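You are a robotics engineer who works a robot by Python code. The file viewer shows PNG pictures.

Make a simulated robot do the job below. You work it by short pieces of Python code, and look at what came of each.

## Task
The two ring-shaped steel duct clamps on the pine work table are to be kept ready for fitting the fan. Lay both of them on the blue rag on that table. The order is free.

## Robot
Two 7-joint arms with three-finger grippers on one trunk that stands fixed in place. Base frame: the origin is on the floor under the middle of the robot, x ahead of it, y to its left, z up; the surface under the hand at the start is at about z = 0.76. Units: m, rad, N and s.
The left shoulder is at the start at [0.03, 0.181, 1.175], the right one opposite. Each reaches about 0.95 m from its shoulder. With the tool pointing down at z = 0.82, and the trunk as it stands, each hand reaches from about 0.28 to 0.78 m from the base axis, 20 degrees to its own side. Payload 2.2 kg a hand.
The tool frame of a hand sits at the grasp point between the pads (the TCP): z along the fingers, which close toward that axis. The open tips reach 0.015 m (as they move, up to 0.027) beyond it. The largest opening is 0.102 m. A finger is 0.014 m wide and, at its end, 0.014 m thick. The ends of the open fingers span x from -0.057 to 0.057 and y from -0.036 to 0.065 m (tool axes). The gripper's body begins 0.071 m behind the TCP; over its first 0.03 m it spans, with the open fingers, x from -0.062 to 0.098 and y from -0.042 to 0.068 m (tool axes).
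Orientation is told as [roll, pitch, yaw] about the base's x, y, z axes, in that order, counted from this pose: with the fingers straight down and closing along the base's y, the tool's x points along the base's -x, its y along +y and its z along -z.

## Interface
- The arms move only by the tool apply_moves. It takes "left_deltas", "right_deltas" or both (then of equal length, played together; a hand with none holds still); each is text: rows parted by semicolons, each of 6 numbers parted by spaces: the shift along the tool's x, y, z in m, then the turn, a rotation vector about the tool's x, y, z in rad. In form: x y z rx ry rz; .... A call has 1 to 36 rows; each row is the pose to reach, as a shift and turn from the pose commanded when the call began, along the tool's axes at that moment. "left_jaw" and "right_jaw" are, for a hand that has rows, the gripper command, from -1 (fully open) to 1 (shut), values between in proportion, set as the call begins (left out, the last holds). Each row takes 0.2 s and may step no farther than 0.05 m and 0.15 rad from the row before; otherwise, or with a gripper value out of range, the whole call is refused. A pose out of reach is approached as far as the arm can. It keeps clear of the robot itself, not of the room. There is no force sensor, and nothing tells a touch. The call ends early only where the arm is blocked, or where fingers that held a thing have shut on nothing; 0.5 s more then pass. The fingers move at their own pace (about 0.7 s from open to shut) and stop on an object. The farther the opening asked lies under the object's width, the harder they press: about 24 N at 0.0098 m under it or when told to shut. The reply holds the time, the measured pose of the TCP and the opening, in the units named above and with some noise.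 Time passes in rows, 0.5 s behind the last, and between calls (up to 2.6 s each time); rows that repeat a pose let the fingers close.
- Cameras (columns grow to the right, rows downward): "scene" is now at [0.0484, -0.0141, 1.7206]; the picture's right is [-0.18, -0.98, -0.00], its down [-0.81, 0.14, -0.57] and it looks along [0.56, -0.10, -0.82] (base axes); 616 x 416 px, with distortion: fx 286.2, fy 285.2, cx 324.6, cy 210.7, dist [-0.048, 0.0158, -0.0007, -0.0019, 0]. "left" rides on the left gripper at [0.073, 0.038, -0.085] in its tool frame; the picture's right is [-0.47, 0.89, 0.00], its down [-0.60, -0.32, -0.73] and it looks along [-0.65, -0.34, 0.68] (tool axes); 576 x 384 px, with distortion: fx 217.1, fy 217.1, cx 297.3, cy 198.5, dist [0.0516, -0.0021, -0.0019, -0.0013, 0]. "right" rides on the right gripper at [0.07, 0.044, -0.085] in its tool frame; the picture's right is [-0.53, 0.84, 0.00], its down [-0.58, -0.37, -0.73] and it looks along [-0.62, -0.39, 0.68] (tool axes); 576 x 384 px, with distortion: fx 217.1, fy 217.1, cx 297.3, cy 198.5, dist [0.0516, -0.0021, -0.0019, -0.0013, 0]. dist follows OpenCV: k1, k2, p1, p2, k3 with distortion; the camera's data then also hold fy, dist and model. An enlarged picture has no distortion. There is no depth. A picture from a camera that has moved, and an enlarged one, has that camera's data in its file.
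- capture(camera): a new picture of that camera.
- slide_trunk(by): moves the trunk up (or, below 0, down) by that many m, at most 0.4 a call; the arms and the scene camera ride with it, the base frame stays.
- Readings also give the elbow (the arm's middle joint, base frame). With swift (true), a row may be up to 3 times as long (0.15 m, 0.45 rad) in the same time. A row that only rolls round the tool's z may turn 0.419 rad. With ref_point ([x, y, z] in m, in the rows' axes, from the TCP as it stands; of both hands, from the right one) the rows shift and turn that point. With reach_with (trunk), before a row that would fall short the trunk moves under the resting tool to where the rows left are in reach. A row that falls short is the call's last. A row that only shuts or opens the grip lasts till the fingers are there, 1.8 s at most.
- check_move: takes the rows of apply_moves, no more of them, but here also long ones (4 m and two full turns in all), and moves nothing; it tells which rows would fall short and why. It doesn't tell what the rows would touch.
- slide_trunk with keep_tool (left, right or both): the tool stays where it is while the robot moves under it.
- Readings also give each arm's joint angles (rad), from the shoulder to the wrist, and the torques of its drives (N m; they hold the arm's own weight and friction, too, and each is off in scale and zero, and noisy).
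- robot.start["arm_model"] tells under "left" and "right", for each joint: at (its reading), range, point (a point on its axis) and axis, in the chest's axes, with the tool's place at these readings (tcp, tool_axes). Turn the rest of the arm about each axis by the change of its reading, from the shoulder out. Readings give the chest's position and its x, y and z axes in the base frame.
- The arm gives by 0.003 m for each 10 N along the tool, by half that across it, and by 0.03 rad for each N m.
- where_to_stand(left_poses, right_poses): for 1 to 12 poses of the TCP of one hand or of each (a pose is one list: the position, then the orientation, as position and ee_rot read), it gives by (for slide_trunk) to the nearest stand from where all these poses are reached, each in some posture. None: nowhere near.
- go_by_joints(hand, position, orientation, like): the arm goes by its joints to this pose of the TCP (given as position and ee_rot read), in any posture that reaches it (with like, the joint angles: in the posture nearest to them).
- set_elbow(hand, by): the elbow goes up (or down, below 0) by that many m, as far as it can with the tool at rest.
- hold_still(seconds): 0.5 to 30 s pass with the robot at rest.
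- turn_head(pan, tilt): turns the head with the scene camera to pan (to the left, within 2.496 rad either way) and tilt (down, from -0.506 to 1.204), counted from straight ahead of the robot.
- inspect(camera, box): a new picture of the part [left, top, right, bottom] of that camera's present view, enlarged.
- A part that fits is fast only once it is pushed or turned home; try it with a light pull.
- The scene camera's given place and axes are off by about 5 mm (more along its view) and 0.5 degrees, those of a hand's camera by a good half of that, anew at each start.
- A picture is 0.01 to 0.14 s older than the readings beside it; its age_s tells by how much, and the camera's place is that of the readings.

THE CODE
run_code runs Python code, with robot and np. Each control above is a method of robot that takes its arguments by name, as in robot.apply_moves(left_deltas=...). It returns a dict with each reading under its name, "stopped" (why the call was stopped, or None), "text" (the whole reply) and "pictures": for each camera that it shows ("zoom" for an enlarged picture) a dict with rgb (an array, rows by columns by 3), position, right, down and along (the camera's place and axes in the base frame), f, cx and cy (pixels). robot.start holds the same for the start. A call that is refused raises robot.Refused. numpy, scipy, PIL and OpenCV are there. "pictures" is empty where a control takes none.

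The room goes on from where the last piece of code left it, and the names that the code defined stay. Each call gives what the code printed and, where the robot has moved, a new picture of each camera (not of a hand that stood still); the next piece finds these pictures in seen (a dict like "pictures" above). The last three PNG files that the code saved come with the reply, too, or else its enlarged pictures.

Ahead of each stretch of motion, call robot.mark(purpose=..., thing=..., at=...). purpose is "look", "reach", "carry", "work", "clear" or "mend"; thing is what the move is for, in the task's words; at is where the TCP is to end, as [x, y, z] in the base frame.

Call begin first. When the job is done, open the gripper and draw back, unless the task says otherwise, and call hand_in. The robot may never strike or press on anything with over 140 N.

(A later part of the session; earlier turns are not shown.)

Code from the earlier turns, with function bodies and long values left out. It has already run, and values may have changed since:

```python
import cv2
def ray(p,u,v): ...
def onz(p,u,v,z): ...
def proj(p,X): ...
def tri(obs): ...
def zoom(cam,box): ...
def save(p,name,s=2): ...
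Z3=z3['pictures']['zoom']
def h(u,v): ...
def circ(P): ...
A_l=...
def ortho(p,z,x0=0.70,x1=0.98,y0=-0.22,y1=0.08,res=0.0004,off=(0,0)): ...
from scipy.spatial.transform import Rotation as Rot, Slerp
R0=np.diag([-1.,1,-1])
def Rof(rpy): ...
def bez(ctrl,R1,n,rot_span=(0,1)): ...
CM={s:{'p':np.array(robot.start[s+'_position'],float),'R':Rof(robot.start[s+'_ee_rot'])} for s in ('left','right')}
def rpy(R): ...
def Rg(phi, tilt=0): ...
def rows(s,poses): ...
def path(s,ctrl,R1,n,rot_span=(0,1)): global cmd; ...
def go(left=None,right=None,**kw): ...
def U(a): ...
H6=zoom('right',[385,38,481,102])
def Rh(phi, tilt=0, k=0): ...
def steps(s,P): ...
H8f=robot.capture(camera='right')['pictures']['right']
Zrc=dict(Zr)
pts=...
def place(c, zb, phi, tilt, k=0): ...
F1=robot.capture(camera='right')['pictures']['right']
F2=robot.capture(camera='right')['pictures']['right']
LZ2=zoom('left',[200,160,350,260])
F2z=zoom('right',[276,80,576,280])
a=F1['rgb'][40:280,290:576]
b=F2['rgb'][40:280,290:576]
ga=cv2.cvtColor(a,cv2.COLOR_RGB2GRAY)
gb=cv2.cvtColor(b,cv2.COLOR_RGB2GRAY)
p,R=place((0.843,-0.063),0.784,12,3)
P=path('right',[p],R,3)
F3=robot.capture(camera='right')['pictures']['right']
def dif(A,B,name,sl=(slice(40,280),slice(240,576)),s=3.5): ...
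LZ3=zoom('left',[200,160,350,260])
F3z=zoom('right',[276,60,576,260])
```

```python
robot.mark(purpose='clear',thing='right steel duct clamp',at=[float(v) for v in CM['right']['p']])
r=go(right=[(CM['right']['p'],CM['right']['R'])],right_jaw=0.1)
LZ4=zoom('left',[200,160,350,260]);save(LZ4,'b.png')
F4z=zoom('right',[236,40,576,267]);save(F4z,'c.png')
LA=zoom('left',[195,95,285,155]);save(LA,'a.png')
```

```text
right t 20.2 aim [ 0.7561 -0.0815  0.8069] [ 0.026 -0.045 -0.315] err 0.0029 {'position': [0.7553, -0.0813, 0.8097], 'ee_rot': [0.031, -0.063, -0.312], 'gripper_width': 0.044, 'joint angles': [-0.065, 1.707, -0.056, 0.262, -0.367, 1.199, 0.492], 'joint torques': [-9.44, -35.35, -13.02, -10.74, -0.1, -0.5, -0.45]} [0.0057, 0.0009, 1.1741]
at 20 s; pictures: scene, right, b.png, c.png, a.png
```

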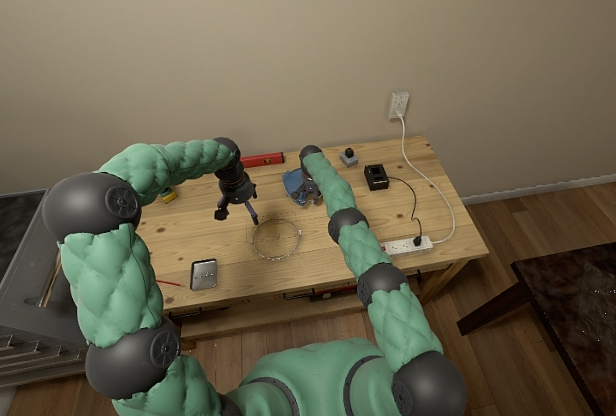

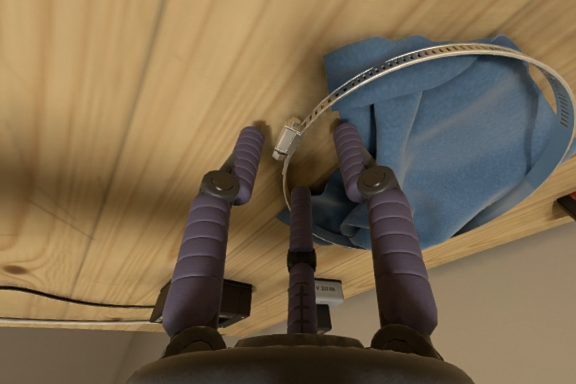

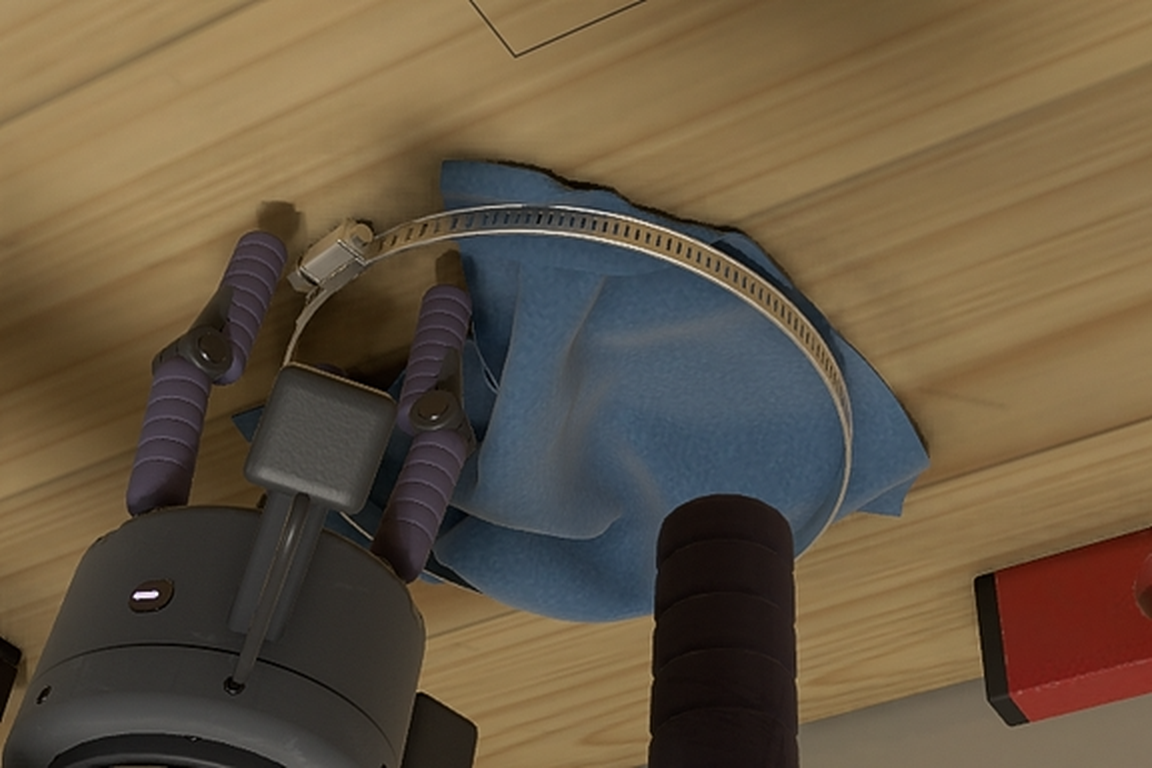

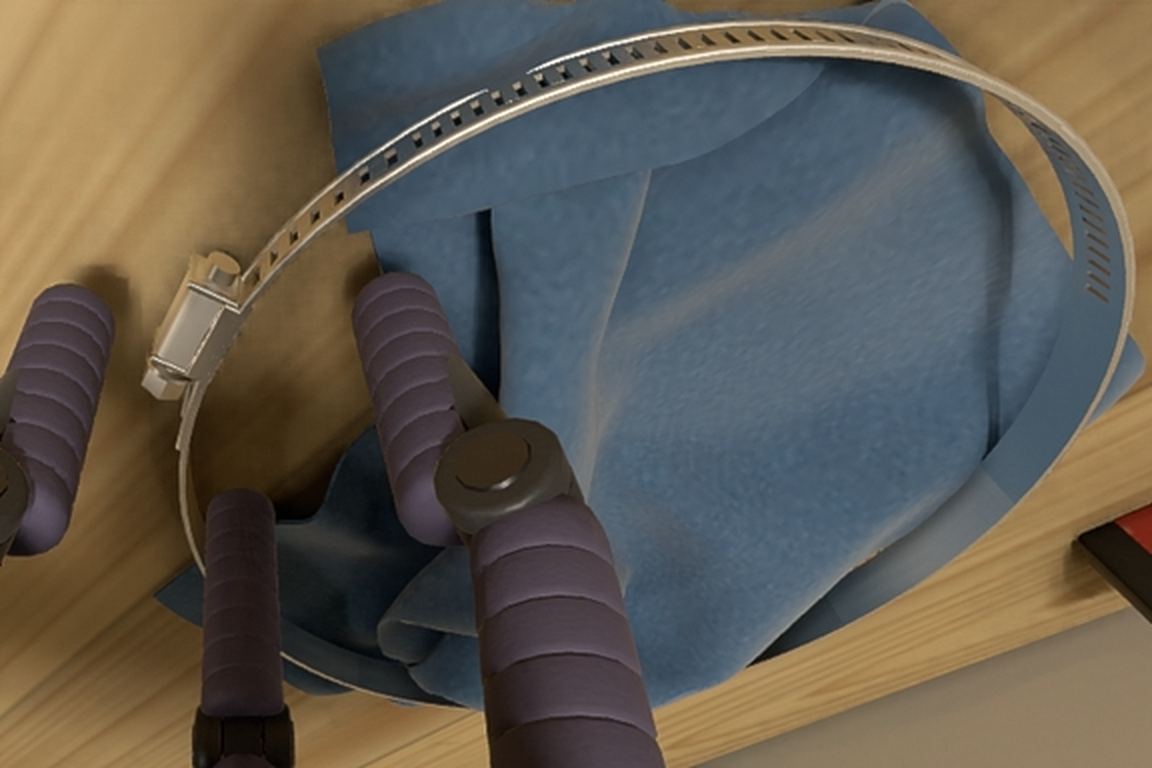

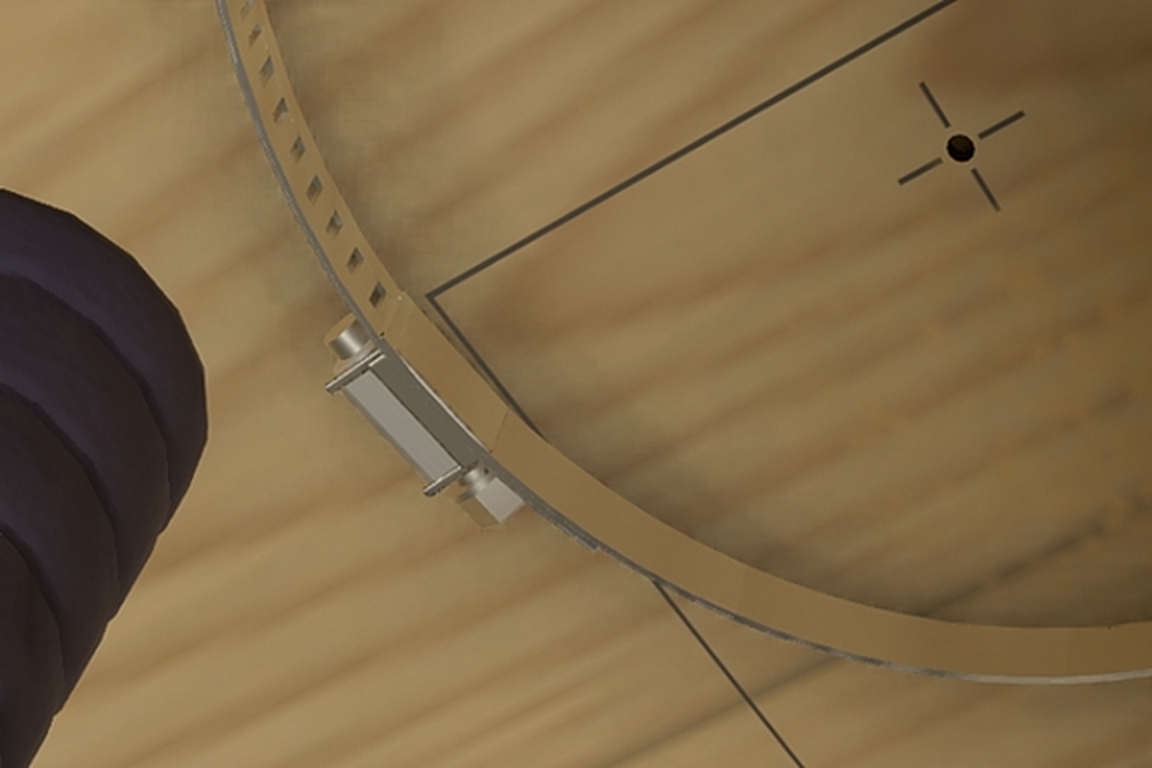

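```python
print('outer',tri([(F4z,*h(190,286)),(LZ4,*h(334,232))]))
print('inner',tri([(F4z,*h(240,310)),(LZ4,*h(366,264))]))
print('held outer',tri([(F3z,*h(65,336)),(LZ3,*h(323,295))]),'inner',tri([(F3z,*h(128,366)),(LZ3,*h(352,314))]))
from scipy.optimize import least_squares
def fit3(obs,c0,r=0.0887):
    def res(x):
        n=np.array([-x[3],-x[4],1.]);n/=np.linalg.norm(n);out=[]
        for p,u,v in obs:
            o,d=ray(p,u,v);X=o+d*((x[:3]-o)@n)/(d@n);out.append((np.linalg.norm(X-x[:3])-r)*abs(d@n))
        return out
    s=least_squares(res,[*c0,0,0]);return s.x.round(4),np.abs(s.fun).max().round(4)
oF=[(F4z,*h(*p)) for p in [(290,263),(380,190),(500,123),(640,73),(780,53),(900,58),(1000,87),(1080,140),(1120,210),(1131,300),(1105,385),(1020,500),(900,597),(780,655),(380,692),(300,665),(195,550),(183,470)]]
oL=[(LZ4,*h(*p)) for p in [(400,250),(480,233),(560,234),(640,251),(720,287),(790,343),(835,405),(848,460),(835,512),(800,555),(450,582),(345,522),(290,350)]]
print(fit3(oF,(0.84,-0.06,0.78)),fit3(oL,(0.84,-0.06,0.78)),fit3(oF+oL,(0.84,-0.06,0.78)))
print('on table',fit3([(H8f,*h(*p)) for p in pts],(0.68,-0.14,0.775)))
# second ring
LA2=zoom('left',[190,0,360,170])
cA=np.r_[circ([onz(LA2,*p,0.775) for p in A_l])[0],0];print('cA',cA)
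for n,P_,p,z in (('in1',LA,(383,352),0.775),('in2',LA,(480,458),0.775),('out1',LA,(328,388),0.773),('out2',LA,(428,492),0.773),('R in1',H6,(825,255),0.775),('R in2',H6,(720,548),0.775),('R out1',H6,(640,272),0.773),('R out2',H6,(555,562),0.773)):
    X=onz(P_,*h(*p),z);d=X-cA;print(n,X.round(4),'r %.4f ang %.1f'%(np.hypot(*d[:2]),np.degrees(np.arctan2(d[1],d[0]))%360))
save(zoom('right',[240,100,340,167]),'a.png')
save(zoom('left',[225,175,285,215]),'b.png')
```

```text
outer (array([ 0.74063834, -0.07229509,  0.77658928]), [0.001, 0.001])
inner (array([ 0.74618035, -0.06496891,  0.78728507]), [0.0002, 0.0002])
held outer (array([ 0.73947601, -0.07037463,  0.80222794]), [0.0004, 0.0004]) inner (array([ 0.75010795, -0.06959612,  0.80080658]), [0.0001, 0.0001])
(array([ 0.8407, -0.0584,  0.7837,  0.0888,  0.0572]), np.float64(0.0004)) (array([ 0.8432, -0.0627,  0.7844,  0.0969,  0.0555]), np.float64(0.0008)) (array([ 0.8389, -0.0595,  0.7865,  0.0692,  0.0658]), np.float64(0.0021))
on table (array([ 0.684 , -0.1384,  0.7747,  0.0117, -0.0008]), np.float64(0.0008))
cA [0.607  0.0855 0.    ]
in1 [ 0.6045 -0.0049  0.775 ] r 0.0904 ang 268.4
in2 [ 0.6218 -0.0037  0.775 ] r 0.0904 ang 279.4
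out1 [ 0.6056 -0.0156  0.773 ] r 0.1011 ang 269.2
out2 [ 0.6232 -0.0142  0.773 ] r 0.1010 ang 279.2
R in1 [ 0.6018 -0.0022  0.775 ] r 0.0878 ang 266.6
R in2 [ 0.6189 -0.001   0.775 ] r 0.0873 ang 277.8
R out1 [ 0.6027 -0.0116  0.773 ] r 0.0972 ang 267.5
R out2 [ 0.62   -0.0102  0.773 ] r 0.0965 ang 277.7
at 20 s; pictures: a.png, b.png
```

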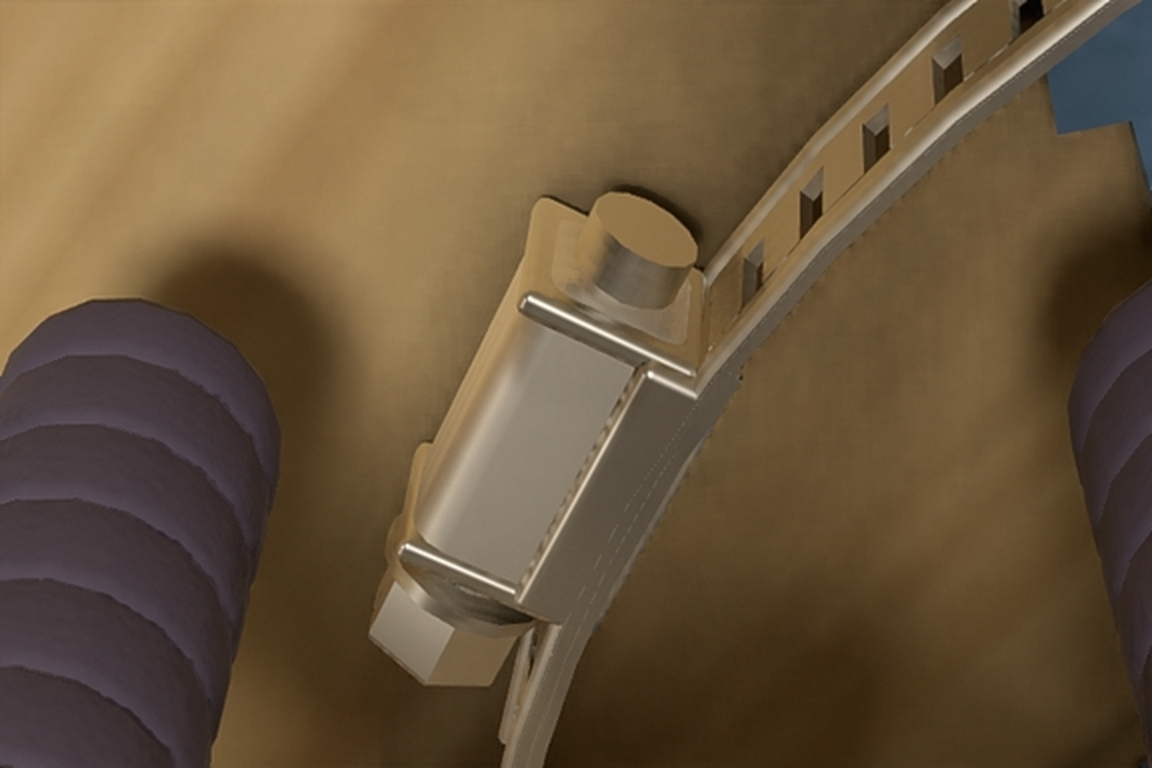

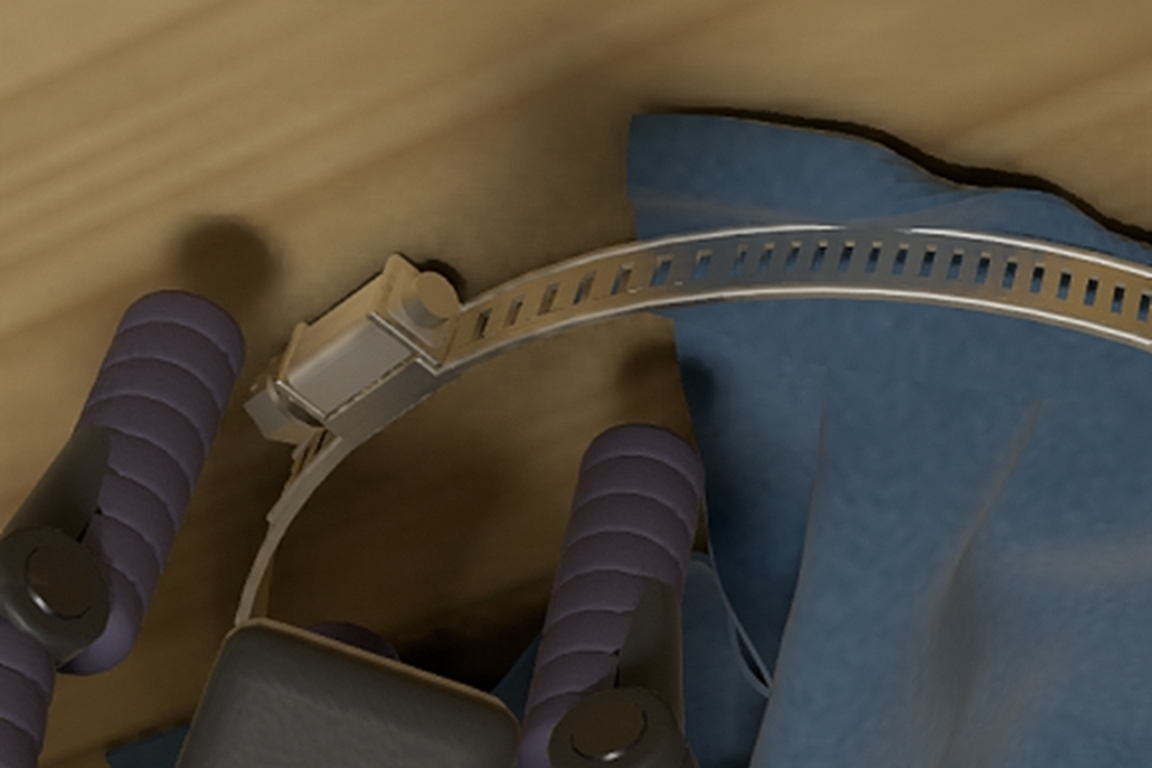

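```python
p0=CM['right']['p']
P=path('right',[p0+[-0.02,-0.004,0.11],[0.60,-0.31,0.95]],Rof([0,0,np.radians(15)]),12,(0.1,1))
print(steps('right',P),robot.check_move(right_deltas=rows('right',P))['text'])
robot.mark(purpose='clear',thing='right steel duct clamp',at=[0.60,-0.31,0.95])
r=go(right=P)
gA=cA+0.086*U(273.7)
P=path('left',[gA+[0,0,0.93],gA+[0,0,0.815]],Rh(93.7),14,(0,0.9))
print(steps('left',P),robot.check_move(left_deltas=rows('left',P))['text'])
SB=zoom('scene',[268,155,348,212]);LB=zoom('left',[200,160,350,260]);RB=zoom('right',[396,110,576,250])
robot.mark(purpose='reach',thing='left steel duct clamp',at=[float(gA[0]),float(gA[1]),0.789])
r=go(left=P,left_jaw=0.0)
K1=zoom('left',[180,80,450,260]);save(K1,'a.png');save(SB,'b.png');save(RB,'c.png')
```

```text
(np.float64(0.041), 0.08) every row is in reach
right t 23.7 aim [ 0.6  -0.31  0.95] [0.    0.    0.262] err 0.0049 {'position': [0.5951, -0.31, 0.9507], 'ee_rot': [0.0, -0.014, 0.256], 'gripper_width': 0.044, 'joint angles': [0.208, 0.518, 0.494, 1.208, -0.44, 0.878, -0.192], 'joint torques': [-7.59, -26.78, -11.92, -9.17, -0.08, -0.27, -0.43]} [0.0046, -0.0005, 1.1728]
(np.float64(0.028), 0.132) every row is in reach
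left t 27.6 aim [ 6.125e-01 -3.000e-04  8.150e-01] [0.    0.    1.112] err 0.0021 {'position': [0.6112, -0.0004, 0.8166], 'ee_rot': [-0.004, -0.006, 1.115], 'gripper_width': 0.0486, 'joint angles': [-0.216, 1.117, 0.271, 1.134, -0.515, 0.757, 1.73], 'joint torques': [-12.17, -22.56, -12.38, -6.15, -0.08, 0.02, 0.13]} [0.0052, -0.0006, 1.1743]
at 28 s; pictures: scene, right, left, a.png, b.png, c.png
```

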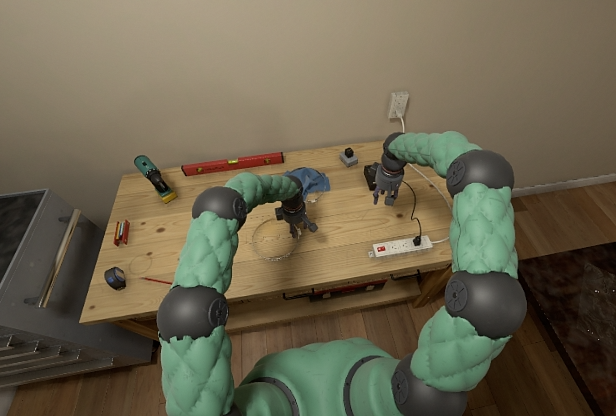

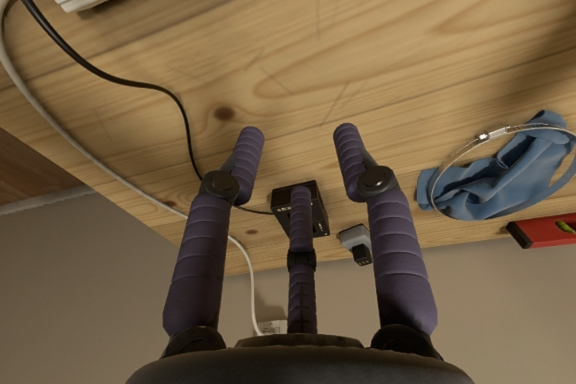

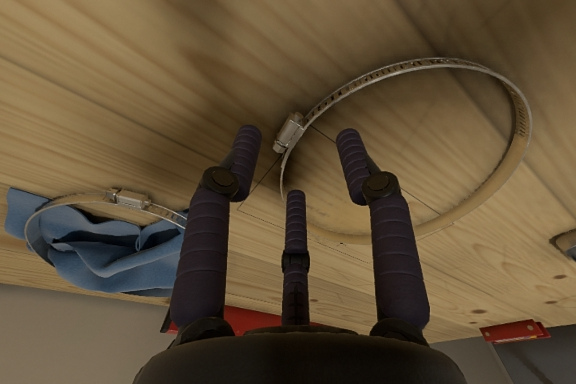

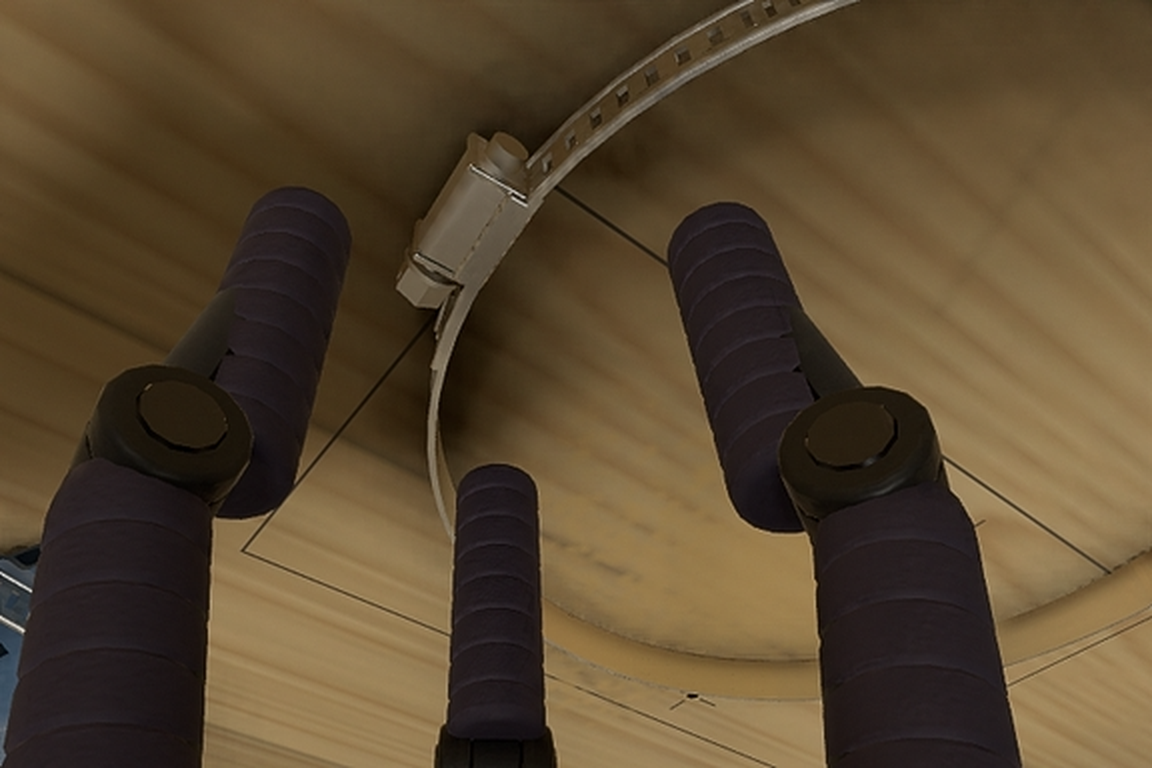

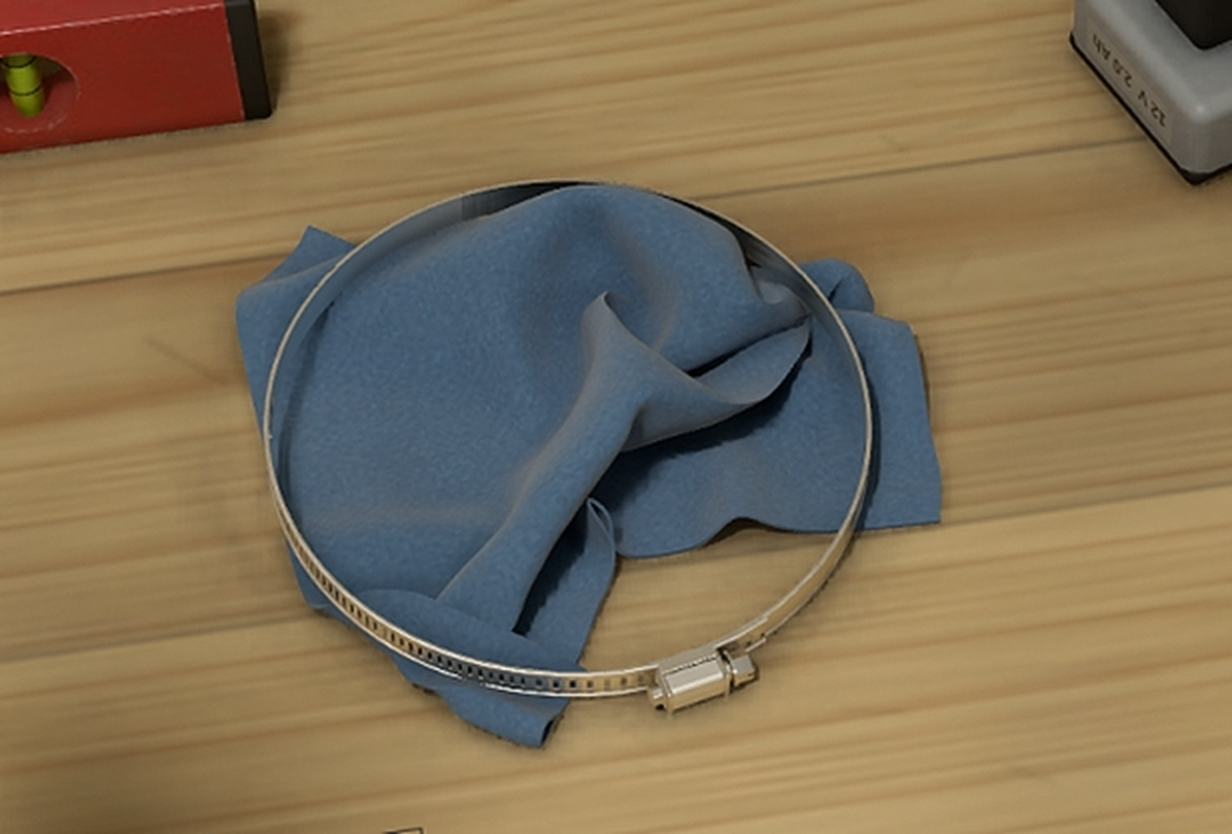

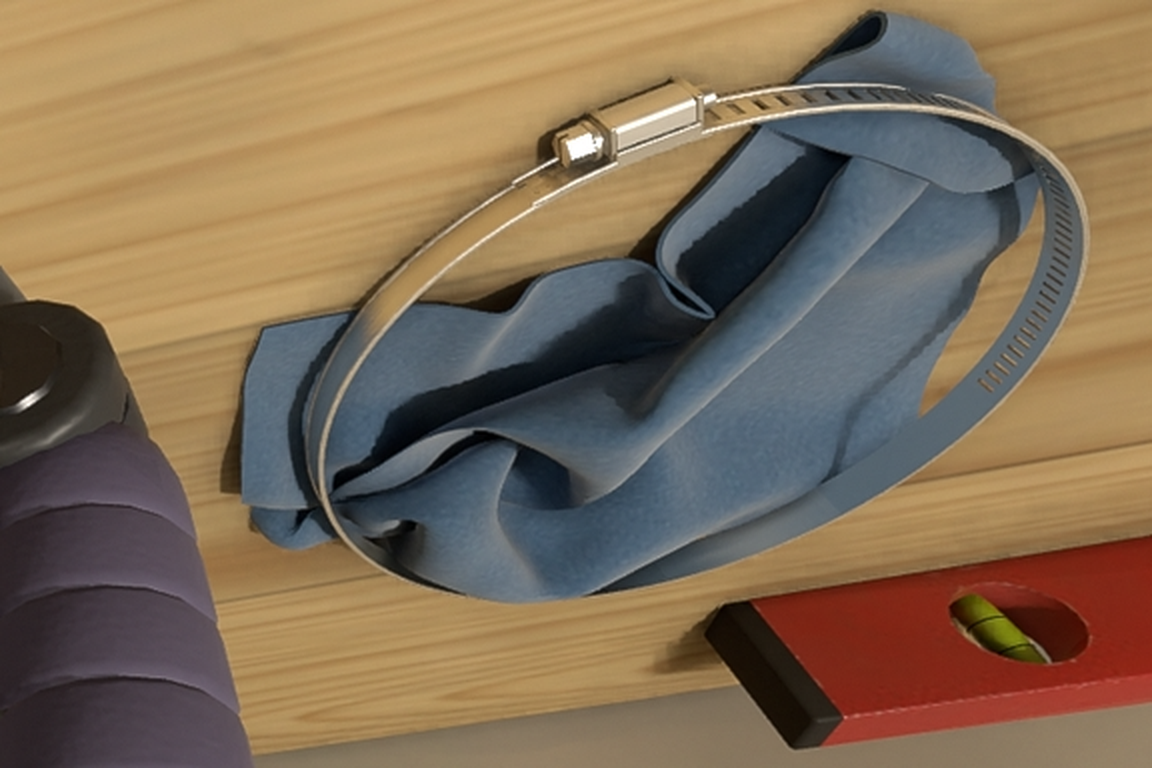

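```python
K1f=robot.capture(camera='left')['pictures']['left']
ptsA=[(320,116),(360,88),(410,70),(455,65),(495,74),(521,96),(531,125),(521,165),(490,202),(450,227),(350,244),(312,238),(282,190)]
print(fit3([(K1f,*p) for p in ptsA],(0.607,0.085,0.775)),circ([onz(K1f,*p,0.775) for p in ptsA]))
for n,p,z in (('in1',(527,203),0.775),('in2',(460,284),0.775),('out1',(471,167),0.773),('out2',(414,253),0.773)):
    X=onz(K1,*h(*p),z);d=X-gA;print(n,X.round(4),'radial %.4f tang %.4f'%(d@U(273.7),d@U(3.7)))
print('corner',tri([(K1,*h(243,551)),(LZ4,*h(516,56))]))
save(zoom('scene',[100,235,180,290]),'a.png')
KB=zoom('left',[0,170,200,303]);save(KB,'b.png')
save(zoom('left',[40,170,160,250]),'c.png')
```

```text
(array([0.6057, 0.0871, 0.7754, 0.0127, 0.006 ]), np.float64(0.0022)) (array([0.6067, 0.0875]), np.float64(0.0896), np.float64(0.0038))
in1 [ 0.6031 -0.0034  0.775 ] radial 0.0025 tang -0.0097
in2 [ 0.6207 -0.0035  0.775 ] radial 0.0037 tang 0.0080
out1 [ 0.6042 -0.0129  0.773 ] radial 0.0120 tang -0.0091
out2 [ 0.6214 -0.0119  0.773 ] radial 0.0121 tang 0.0081
corner (array([7.18130332e-01, 4.90277412e-04, 7.64144912e-01]), [0.0011, 0.0011])
at 28 s; pictures: a.png, b.png, c.png
```

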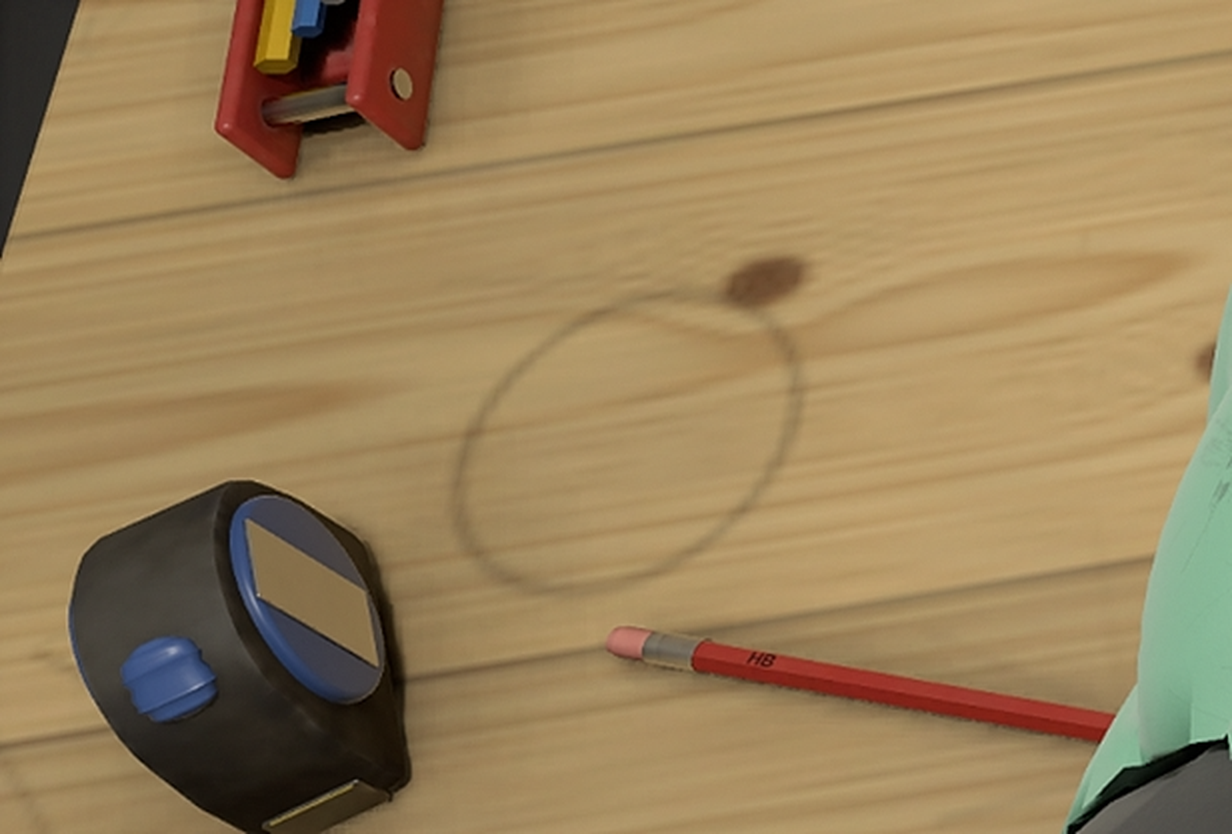

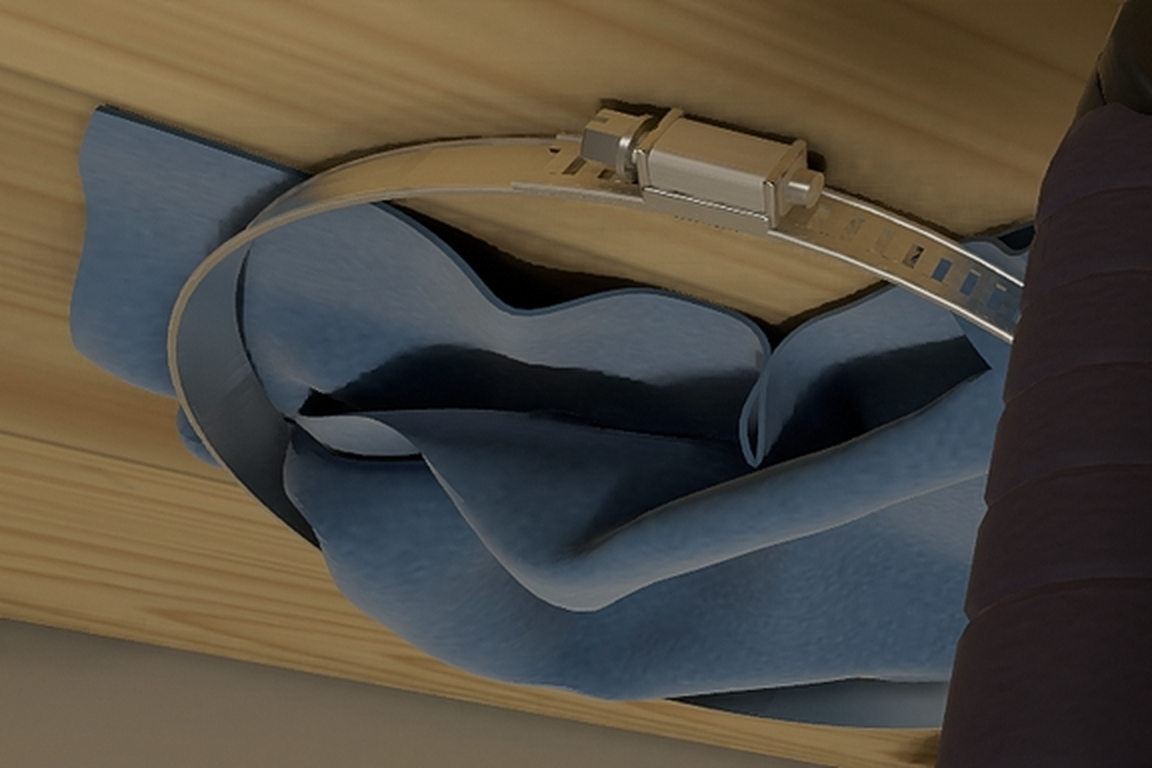

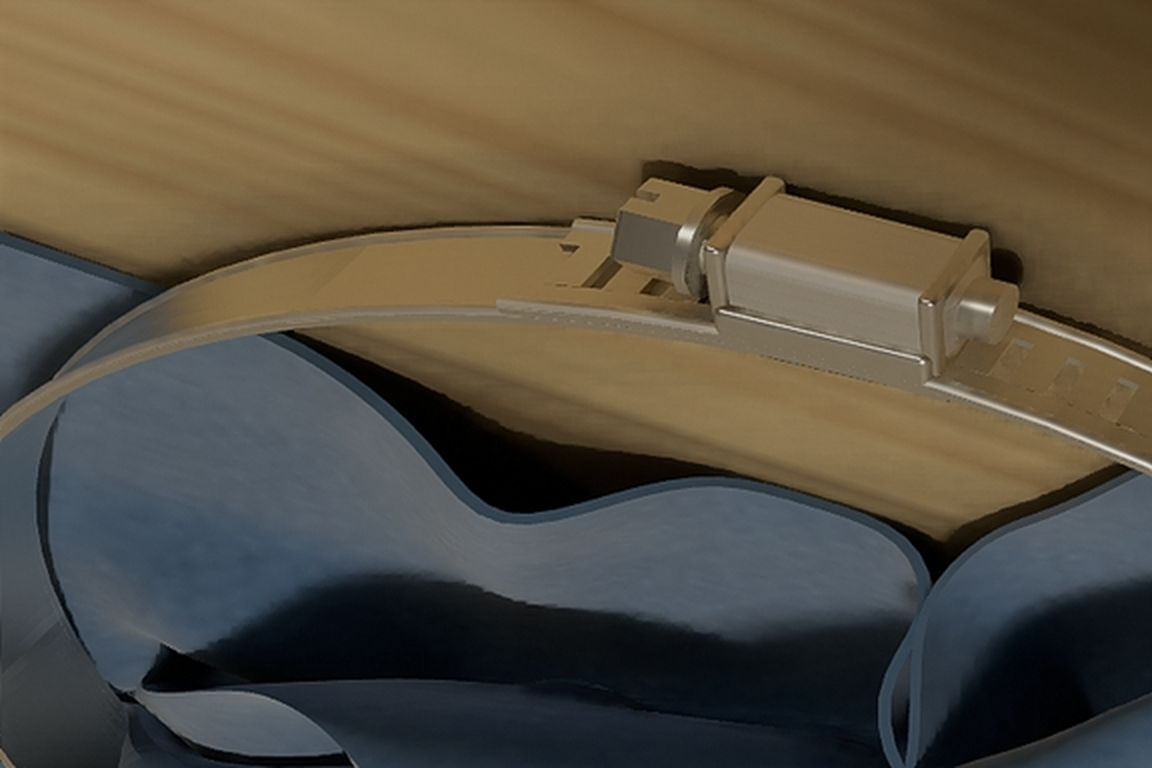

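```python
r=go(left=path('left',[gA+[0,0,0.788]],Rh(93.7),4))
r=go(left=[(CM['left']['p'],CM['left']['R'])],left_jaw=1);rA=r
K2=zoom('left',[180,80,450,260]);save(K2,'a.png')
K2f=robot.capture(camera='left')['pictures']['left'];save(K2f,'b.png')
RB2=zoom('right',[396,100,576,240]);save(RB2,'c.png')
```

```text
left t 28.8 aim [ 6.125e-01 -3.000e-04  7.880e-01] [0.    0.    1.112] err 0.0016 {'position': [0.612, -0.0006, 0.7895], 'ee_rot': [-0.002, -0.006, 1.113], 'gripper_width': 0.0486, 'joint angles': [-0.201, 1.171, 0.276, 1.094, -0.529, 0.738, 1.731], 'joint torques': [-11.45, -22.35, -12.28, -6.38, -0.17, 0.0, 0.08]} [0.0052, -0.0007, 1.1743]
left t 29.8 aim [ 6.125e-01 -3.000e-04  7.880e-01] [0.    0.    1.112] err 0.0019 {'position': [0.6124, -0.0005, 0.7899], 'ee_rot': [-0.002, -0.001, 1.111], 'gripper_width': 0.0185, 'joint angles': [-0.201, 1.173, 0.272, 1.091, -0.524, 0.742, 1.724], 'joint torques': [-12.62, -22.37, -12.81, -6.73, -0.12, 0.16, 0.13]} [0.0053, -0.0006, 1.1743]
at 30 s; pictures: scene, left, a.png, b.png, c.png
```

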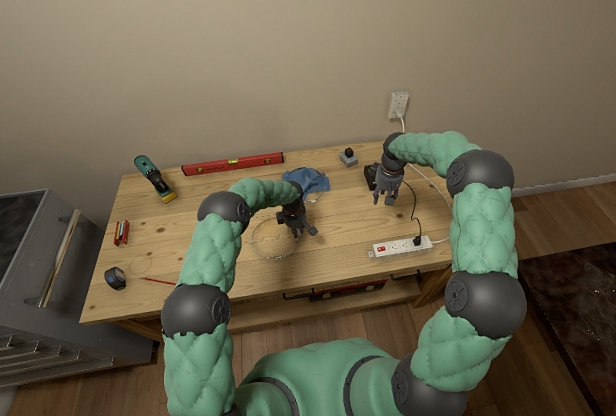

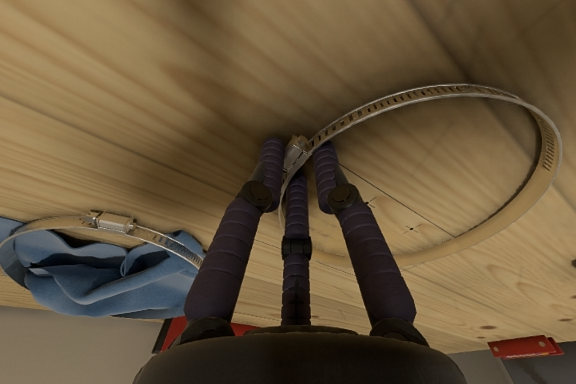

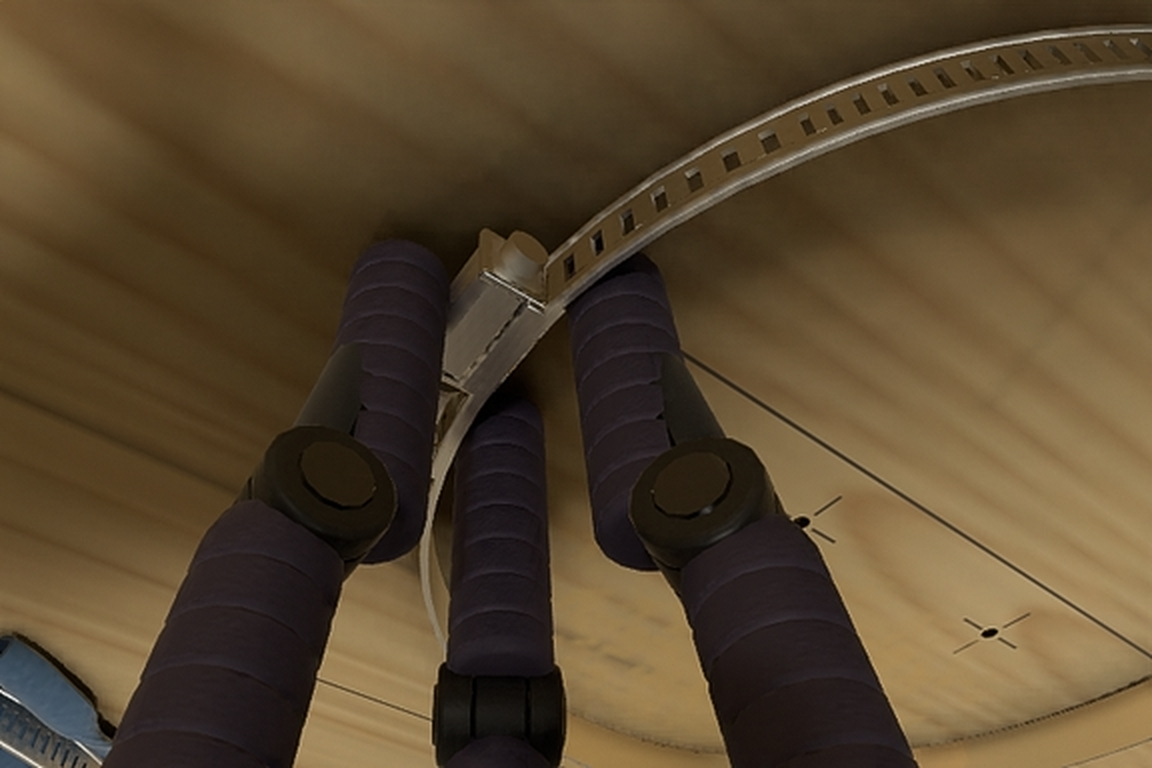

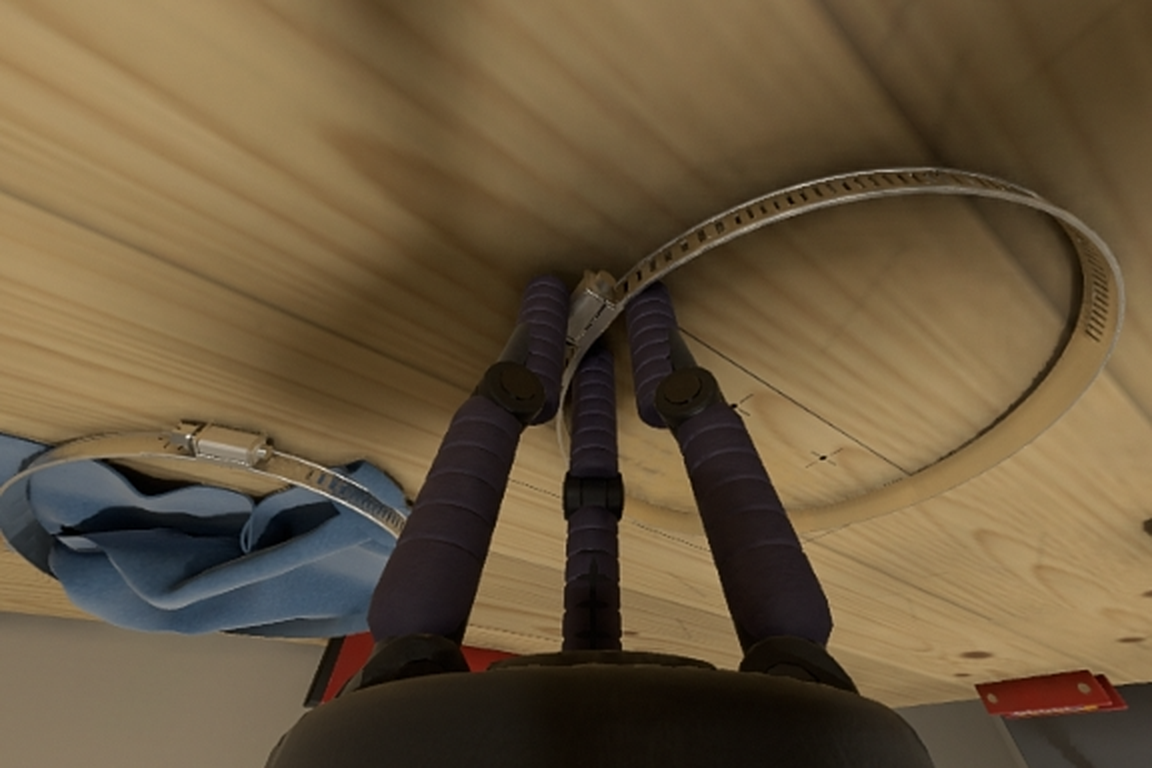

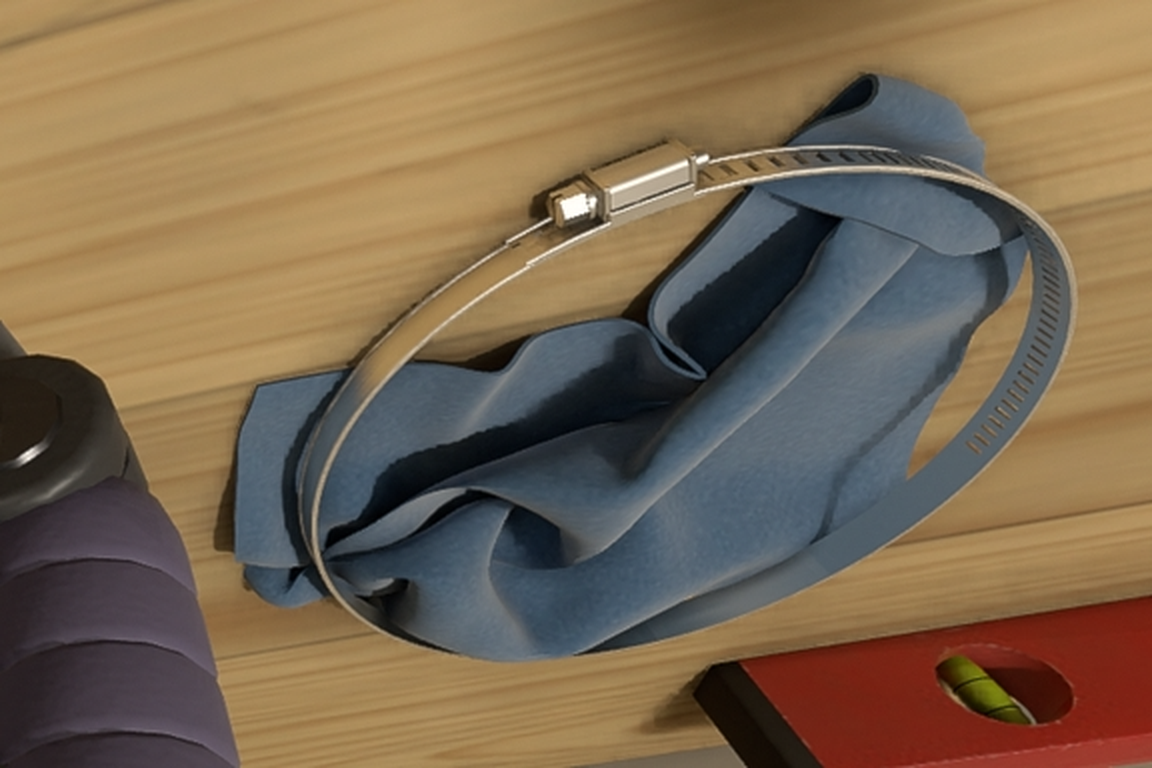

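```python
ptsA2=[(660,278),(740,230),(830,202),(920,191),(1000,195),(1060,211),(1105,245),(1123,295),(1110,360),(1060,425),(980,478),(900,512),(830,535),(680,537),(566,470),(560,420)]
fa=fit3([(K2f,*h(*p)) for p in ptsA2],(0.607,0.085,0.775));print('A',fa)
pA=np.array(rA['left_position']);RA=Rof(rA['left_ee_rot']);offA=RA.T@(np.array([*fa[0][:2],0.775])-pA);print('offA',offA,np.degrees(np.arctan2(offA[1],offA[0])))
oK=[(KB,*h(*p)) for p in [(1000,333),(900,282),(800,240),(600,195),(500,189),(400,194),(300,212),(215,255),(178,310),(172,370),(200,440),(260,502),(315,546),(700,705),(820,724),(930,729)]]
oR=[(RB2,*h(*p)) for p in [(730,185),(820,170),(920,174),(1000,197),(1055,237),(1074,290),(1060,365),(1000,455),(900,540),(780,603),(640,645),(430,648),(360,613),(320,560),(318,490),(350,415),(420,342),(500,283)]]
SBc=dict(SB);SBc['position']=np.array(SB['position'])+[0.006,0.009,0]
oS=[(SBc,*h(*p)) for p in [(570,182),(450,202),(350,255),(285,340),(267,430),(290,535),(370,617),(480,665),(580,673),(790,592),(850,510),(870,420),(845,330),(780,255),(680,200)]]
for n,o in (('left',oK),('right',oR),('scene',oS),('all',oK+oR+oS)): print(n,fit3(o,(0.84,-0.06,0.78)))
im1,px=ortho(SBc,0.768,res=0.0003)
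fb=fit3(oK+oR+oS,(0.84,-0.06,0.78))[0]
cv2.circle(im1,px(*fb[:2]),int(0.0887/0.0003),(255,0,0),1);cv2.circle(im1,px(*fb[:2]),3,(255,0,0),-1)
save(im1,'a.png',1)
```

```text
A (array([0.6104, 0.0885, 0.7746, 0.0143, 0.007 ]), np.float64(0.0008))
offA [-0.07885425  0.0413173   0.01489626] 152.34678792439914
left (array([ 0.8419, -0.0588,  0.7837,  0.0948,  0.051 ]), np.float64(0.0005))
right (array([ 0.8409, -0.0581,  0.7827,  0.0988,  0.0727]), np.float64(0.0006))
scene (array([ 0.8457, -0.0587,  0.7773,  0.0757,  0.0262]), np.float64(0.0008))
all (array([ 0.8396, -0.0589,  0.7843,  0.0872,  0.0603]), np.float64(0.0019))
at 30 s; pictures: a.png
```

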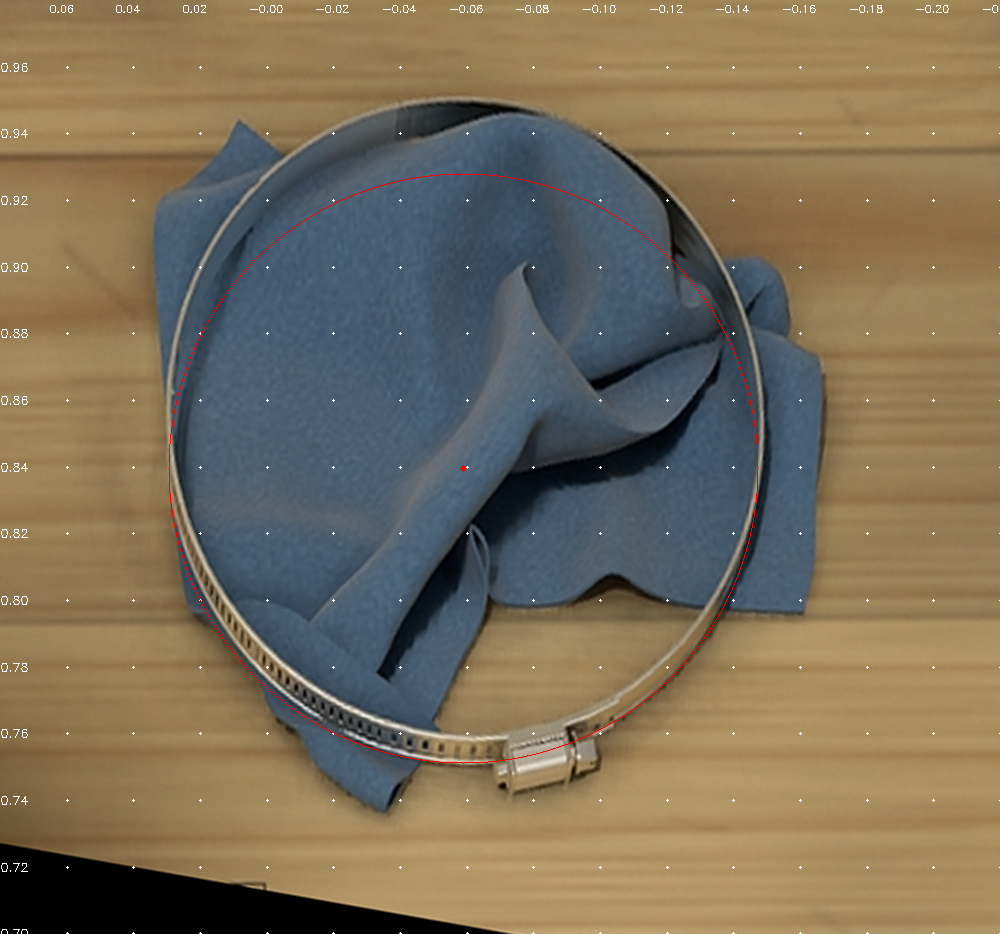

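```python
cBr=np.array([0.8415,-0.0588,0])
def Btop(x,y): return 0.7835+0.09*(x-cBr[0])+0.055*(y-cBr[1])
def placeA(c,znear,phi,tilt,roll=0):
    # phi: true direction housing->centre; znear: underside of the band at the housing
    F=Rot.from_euler('z',phi,degrees=True)*Rot.from_euler('y',-tilt,degrees=True)*Rot.from_euler('x',roll,degrees=True)
    R=(F*Rot.from_euler('z',-30+2.3,degrees=True)).as_matrix()@R0;u=F.apply([1,0,0])
    n=np.array([c[0],c[1],0])-0.089*u;n[2]=znear
    return n-0.0275*R[:,2],R
for d,phi in ((0.016,-20),(0.016,-28)):
    c=cBr+d*U(phi)
    for tilt in (10,11,12,13,14,15):
        p,R=placeA(c,0.783,phi,tilt,4)
        print(d,phi,tilt,p.round(4),robot.check_move(left_deltas=rows('left',[(p+[-0.03,0,0.05],R),(p,R)]))['text'][:260])
```

```text
0.016 -20 10 [ 0.769  -0.0345  0.81  ] left hand would fall short: row 2 (row 2: the arm is stretched; short by 0.02 m and 0.0 rad; the last pose is in reach with the trunk moved by -0.15 m; with reach_with the robot looks for a place from which the rows are in reach)
0.016 -20 11 [ 0.7689 -0.0344  0.8099] left hand would fall short: row 2 (row 2: the arm is stretched; short by 0.014 m and 0.0 rad; the last pose is in reach with the trunk moved by -0.1 m; with reach_with the robot looks for a place from which the rows are in reach)
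0.016 -20 12 [ 0.7687 -0.0343  0.8098] left hand would fall short: row 2 (row 2: the arm is stretched; short by 0.009 m and 0.0 rad; the last pose is in reach with the trunk moved by -0.05 m; with reach_with the robot looks for a place from which the rows are in reach)
0.016 -20 13 [ 0.7686 -0.0343  0.8097] every row is in reach
0.016 -20 14 [ 0.7685 -0.0343  0.8096] every row is in reach
0.016 -20 15 [ 0.7684 -0.0342  0.8095] every row is in reach
0.016 -28 10 [ 0.7731 -0.0246  0.81  ] left hand would fall short: row 2 (row 2: the arm is stretched; short by 0.02 m and 0.0 rad; the last pose is in reach with the trunk moved by -0.1 m; with reach_with the robot looks for a place from which the rows are in reach)
0.016 -28 11 [ 0.773  -0.0245  0.8099] left hand would fall short: row 2 (row 2: the arm is stretched; short by 0.014 m and 0.0 rad; the last pose is in reach with the trunk moved by -0.1 m; with reach_with the robot looks for a place from which the rows are in reach)
0.016 -28 12 [ 0.7728 -0.0245  0.8098] left hand would fall short: row 2 (row 2: the arm is stretched; short by 0.008 m and 0.0 rad; the last pose is in reach with the trunk moved by -0.05 m; with reach_with the robot looks for a place from which the rows are in reach)
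0.016 -28 13 [ 0.7727 -0.0244  0.8097] every row is in reach
0.016 -28 14 [ 0.7726 -0.0243  0.8096] every row is in reach
0.016 -28 15 [ 0.7726 -0.0243  0.8095] every row is in reach
at 30 s; pictures: scene
```

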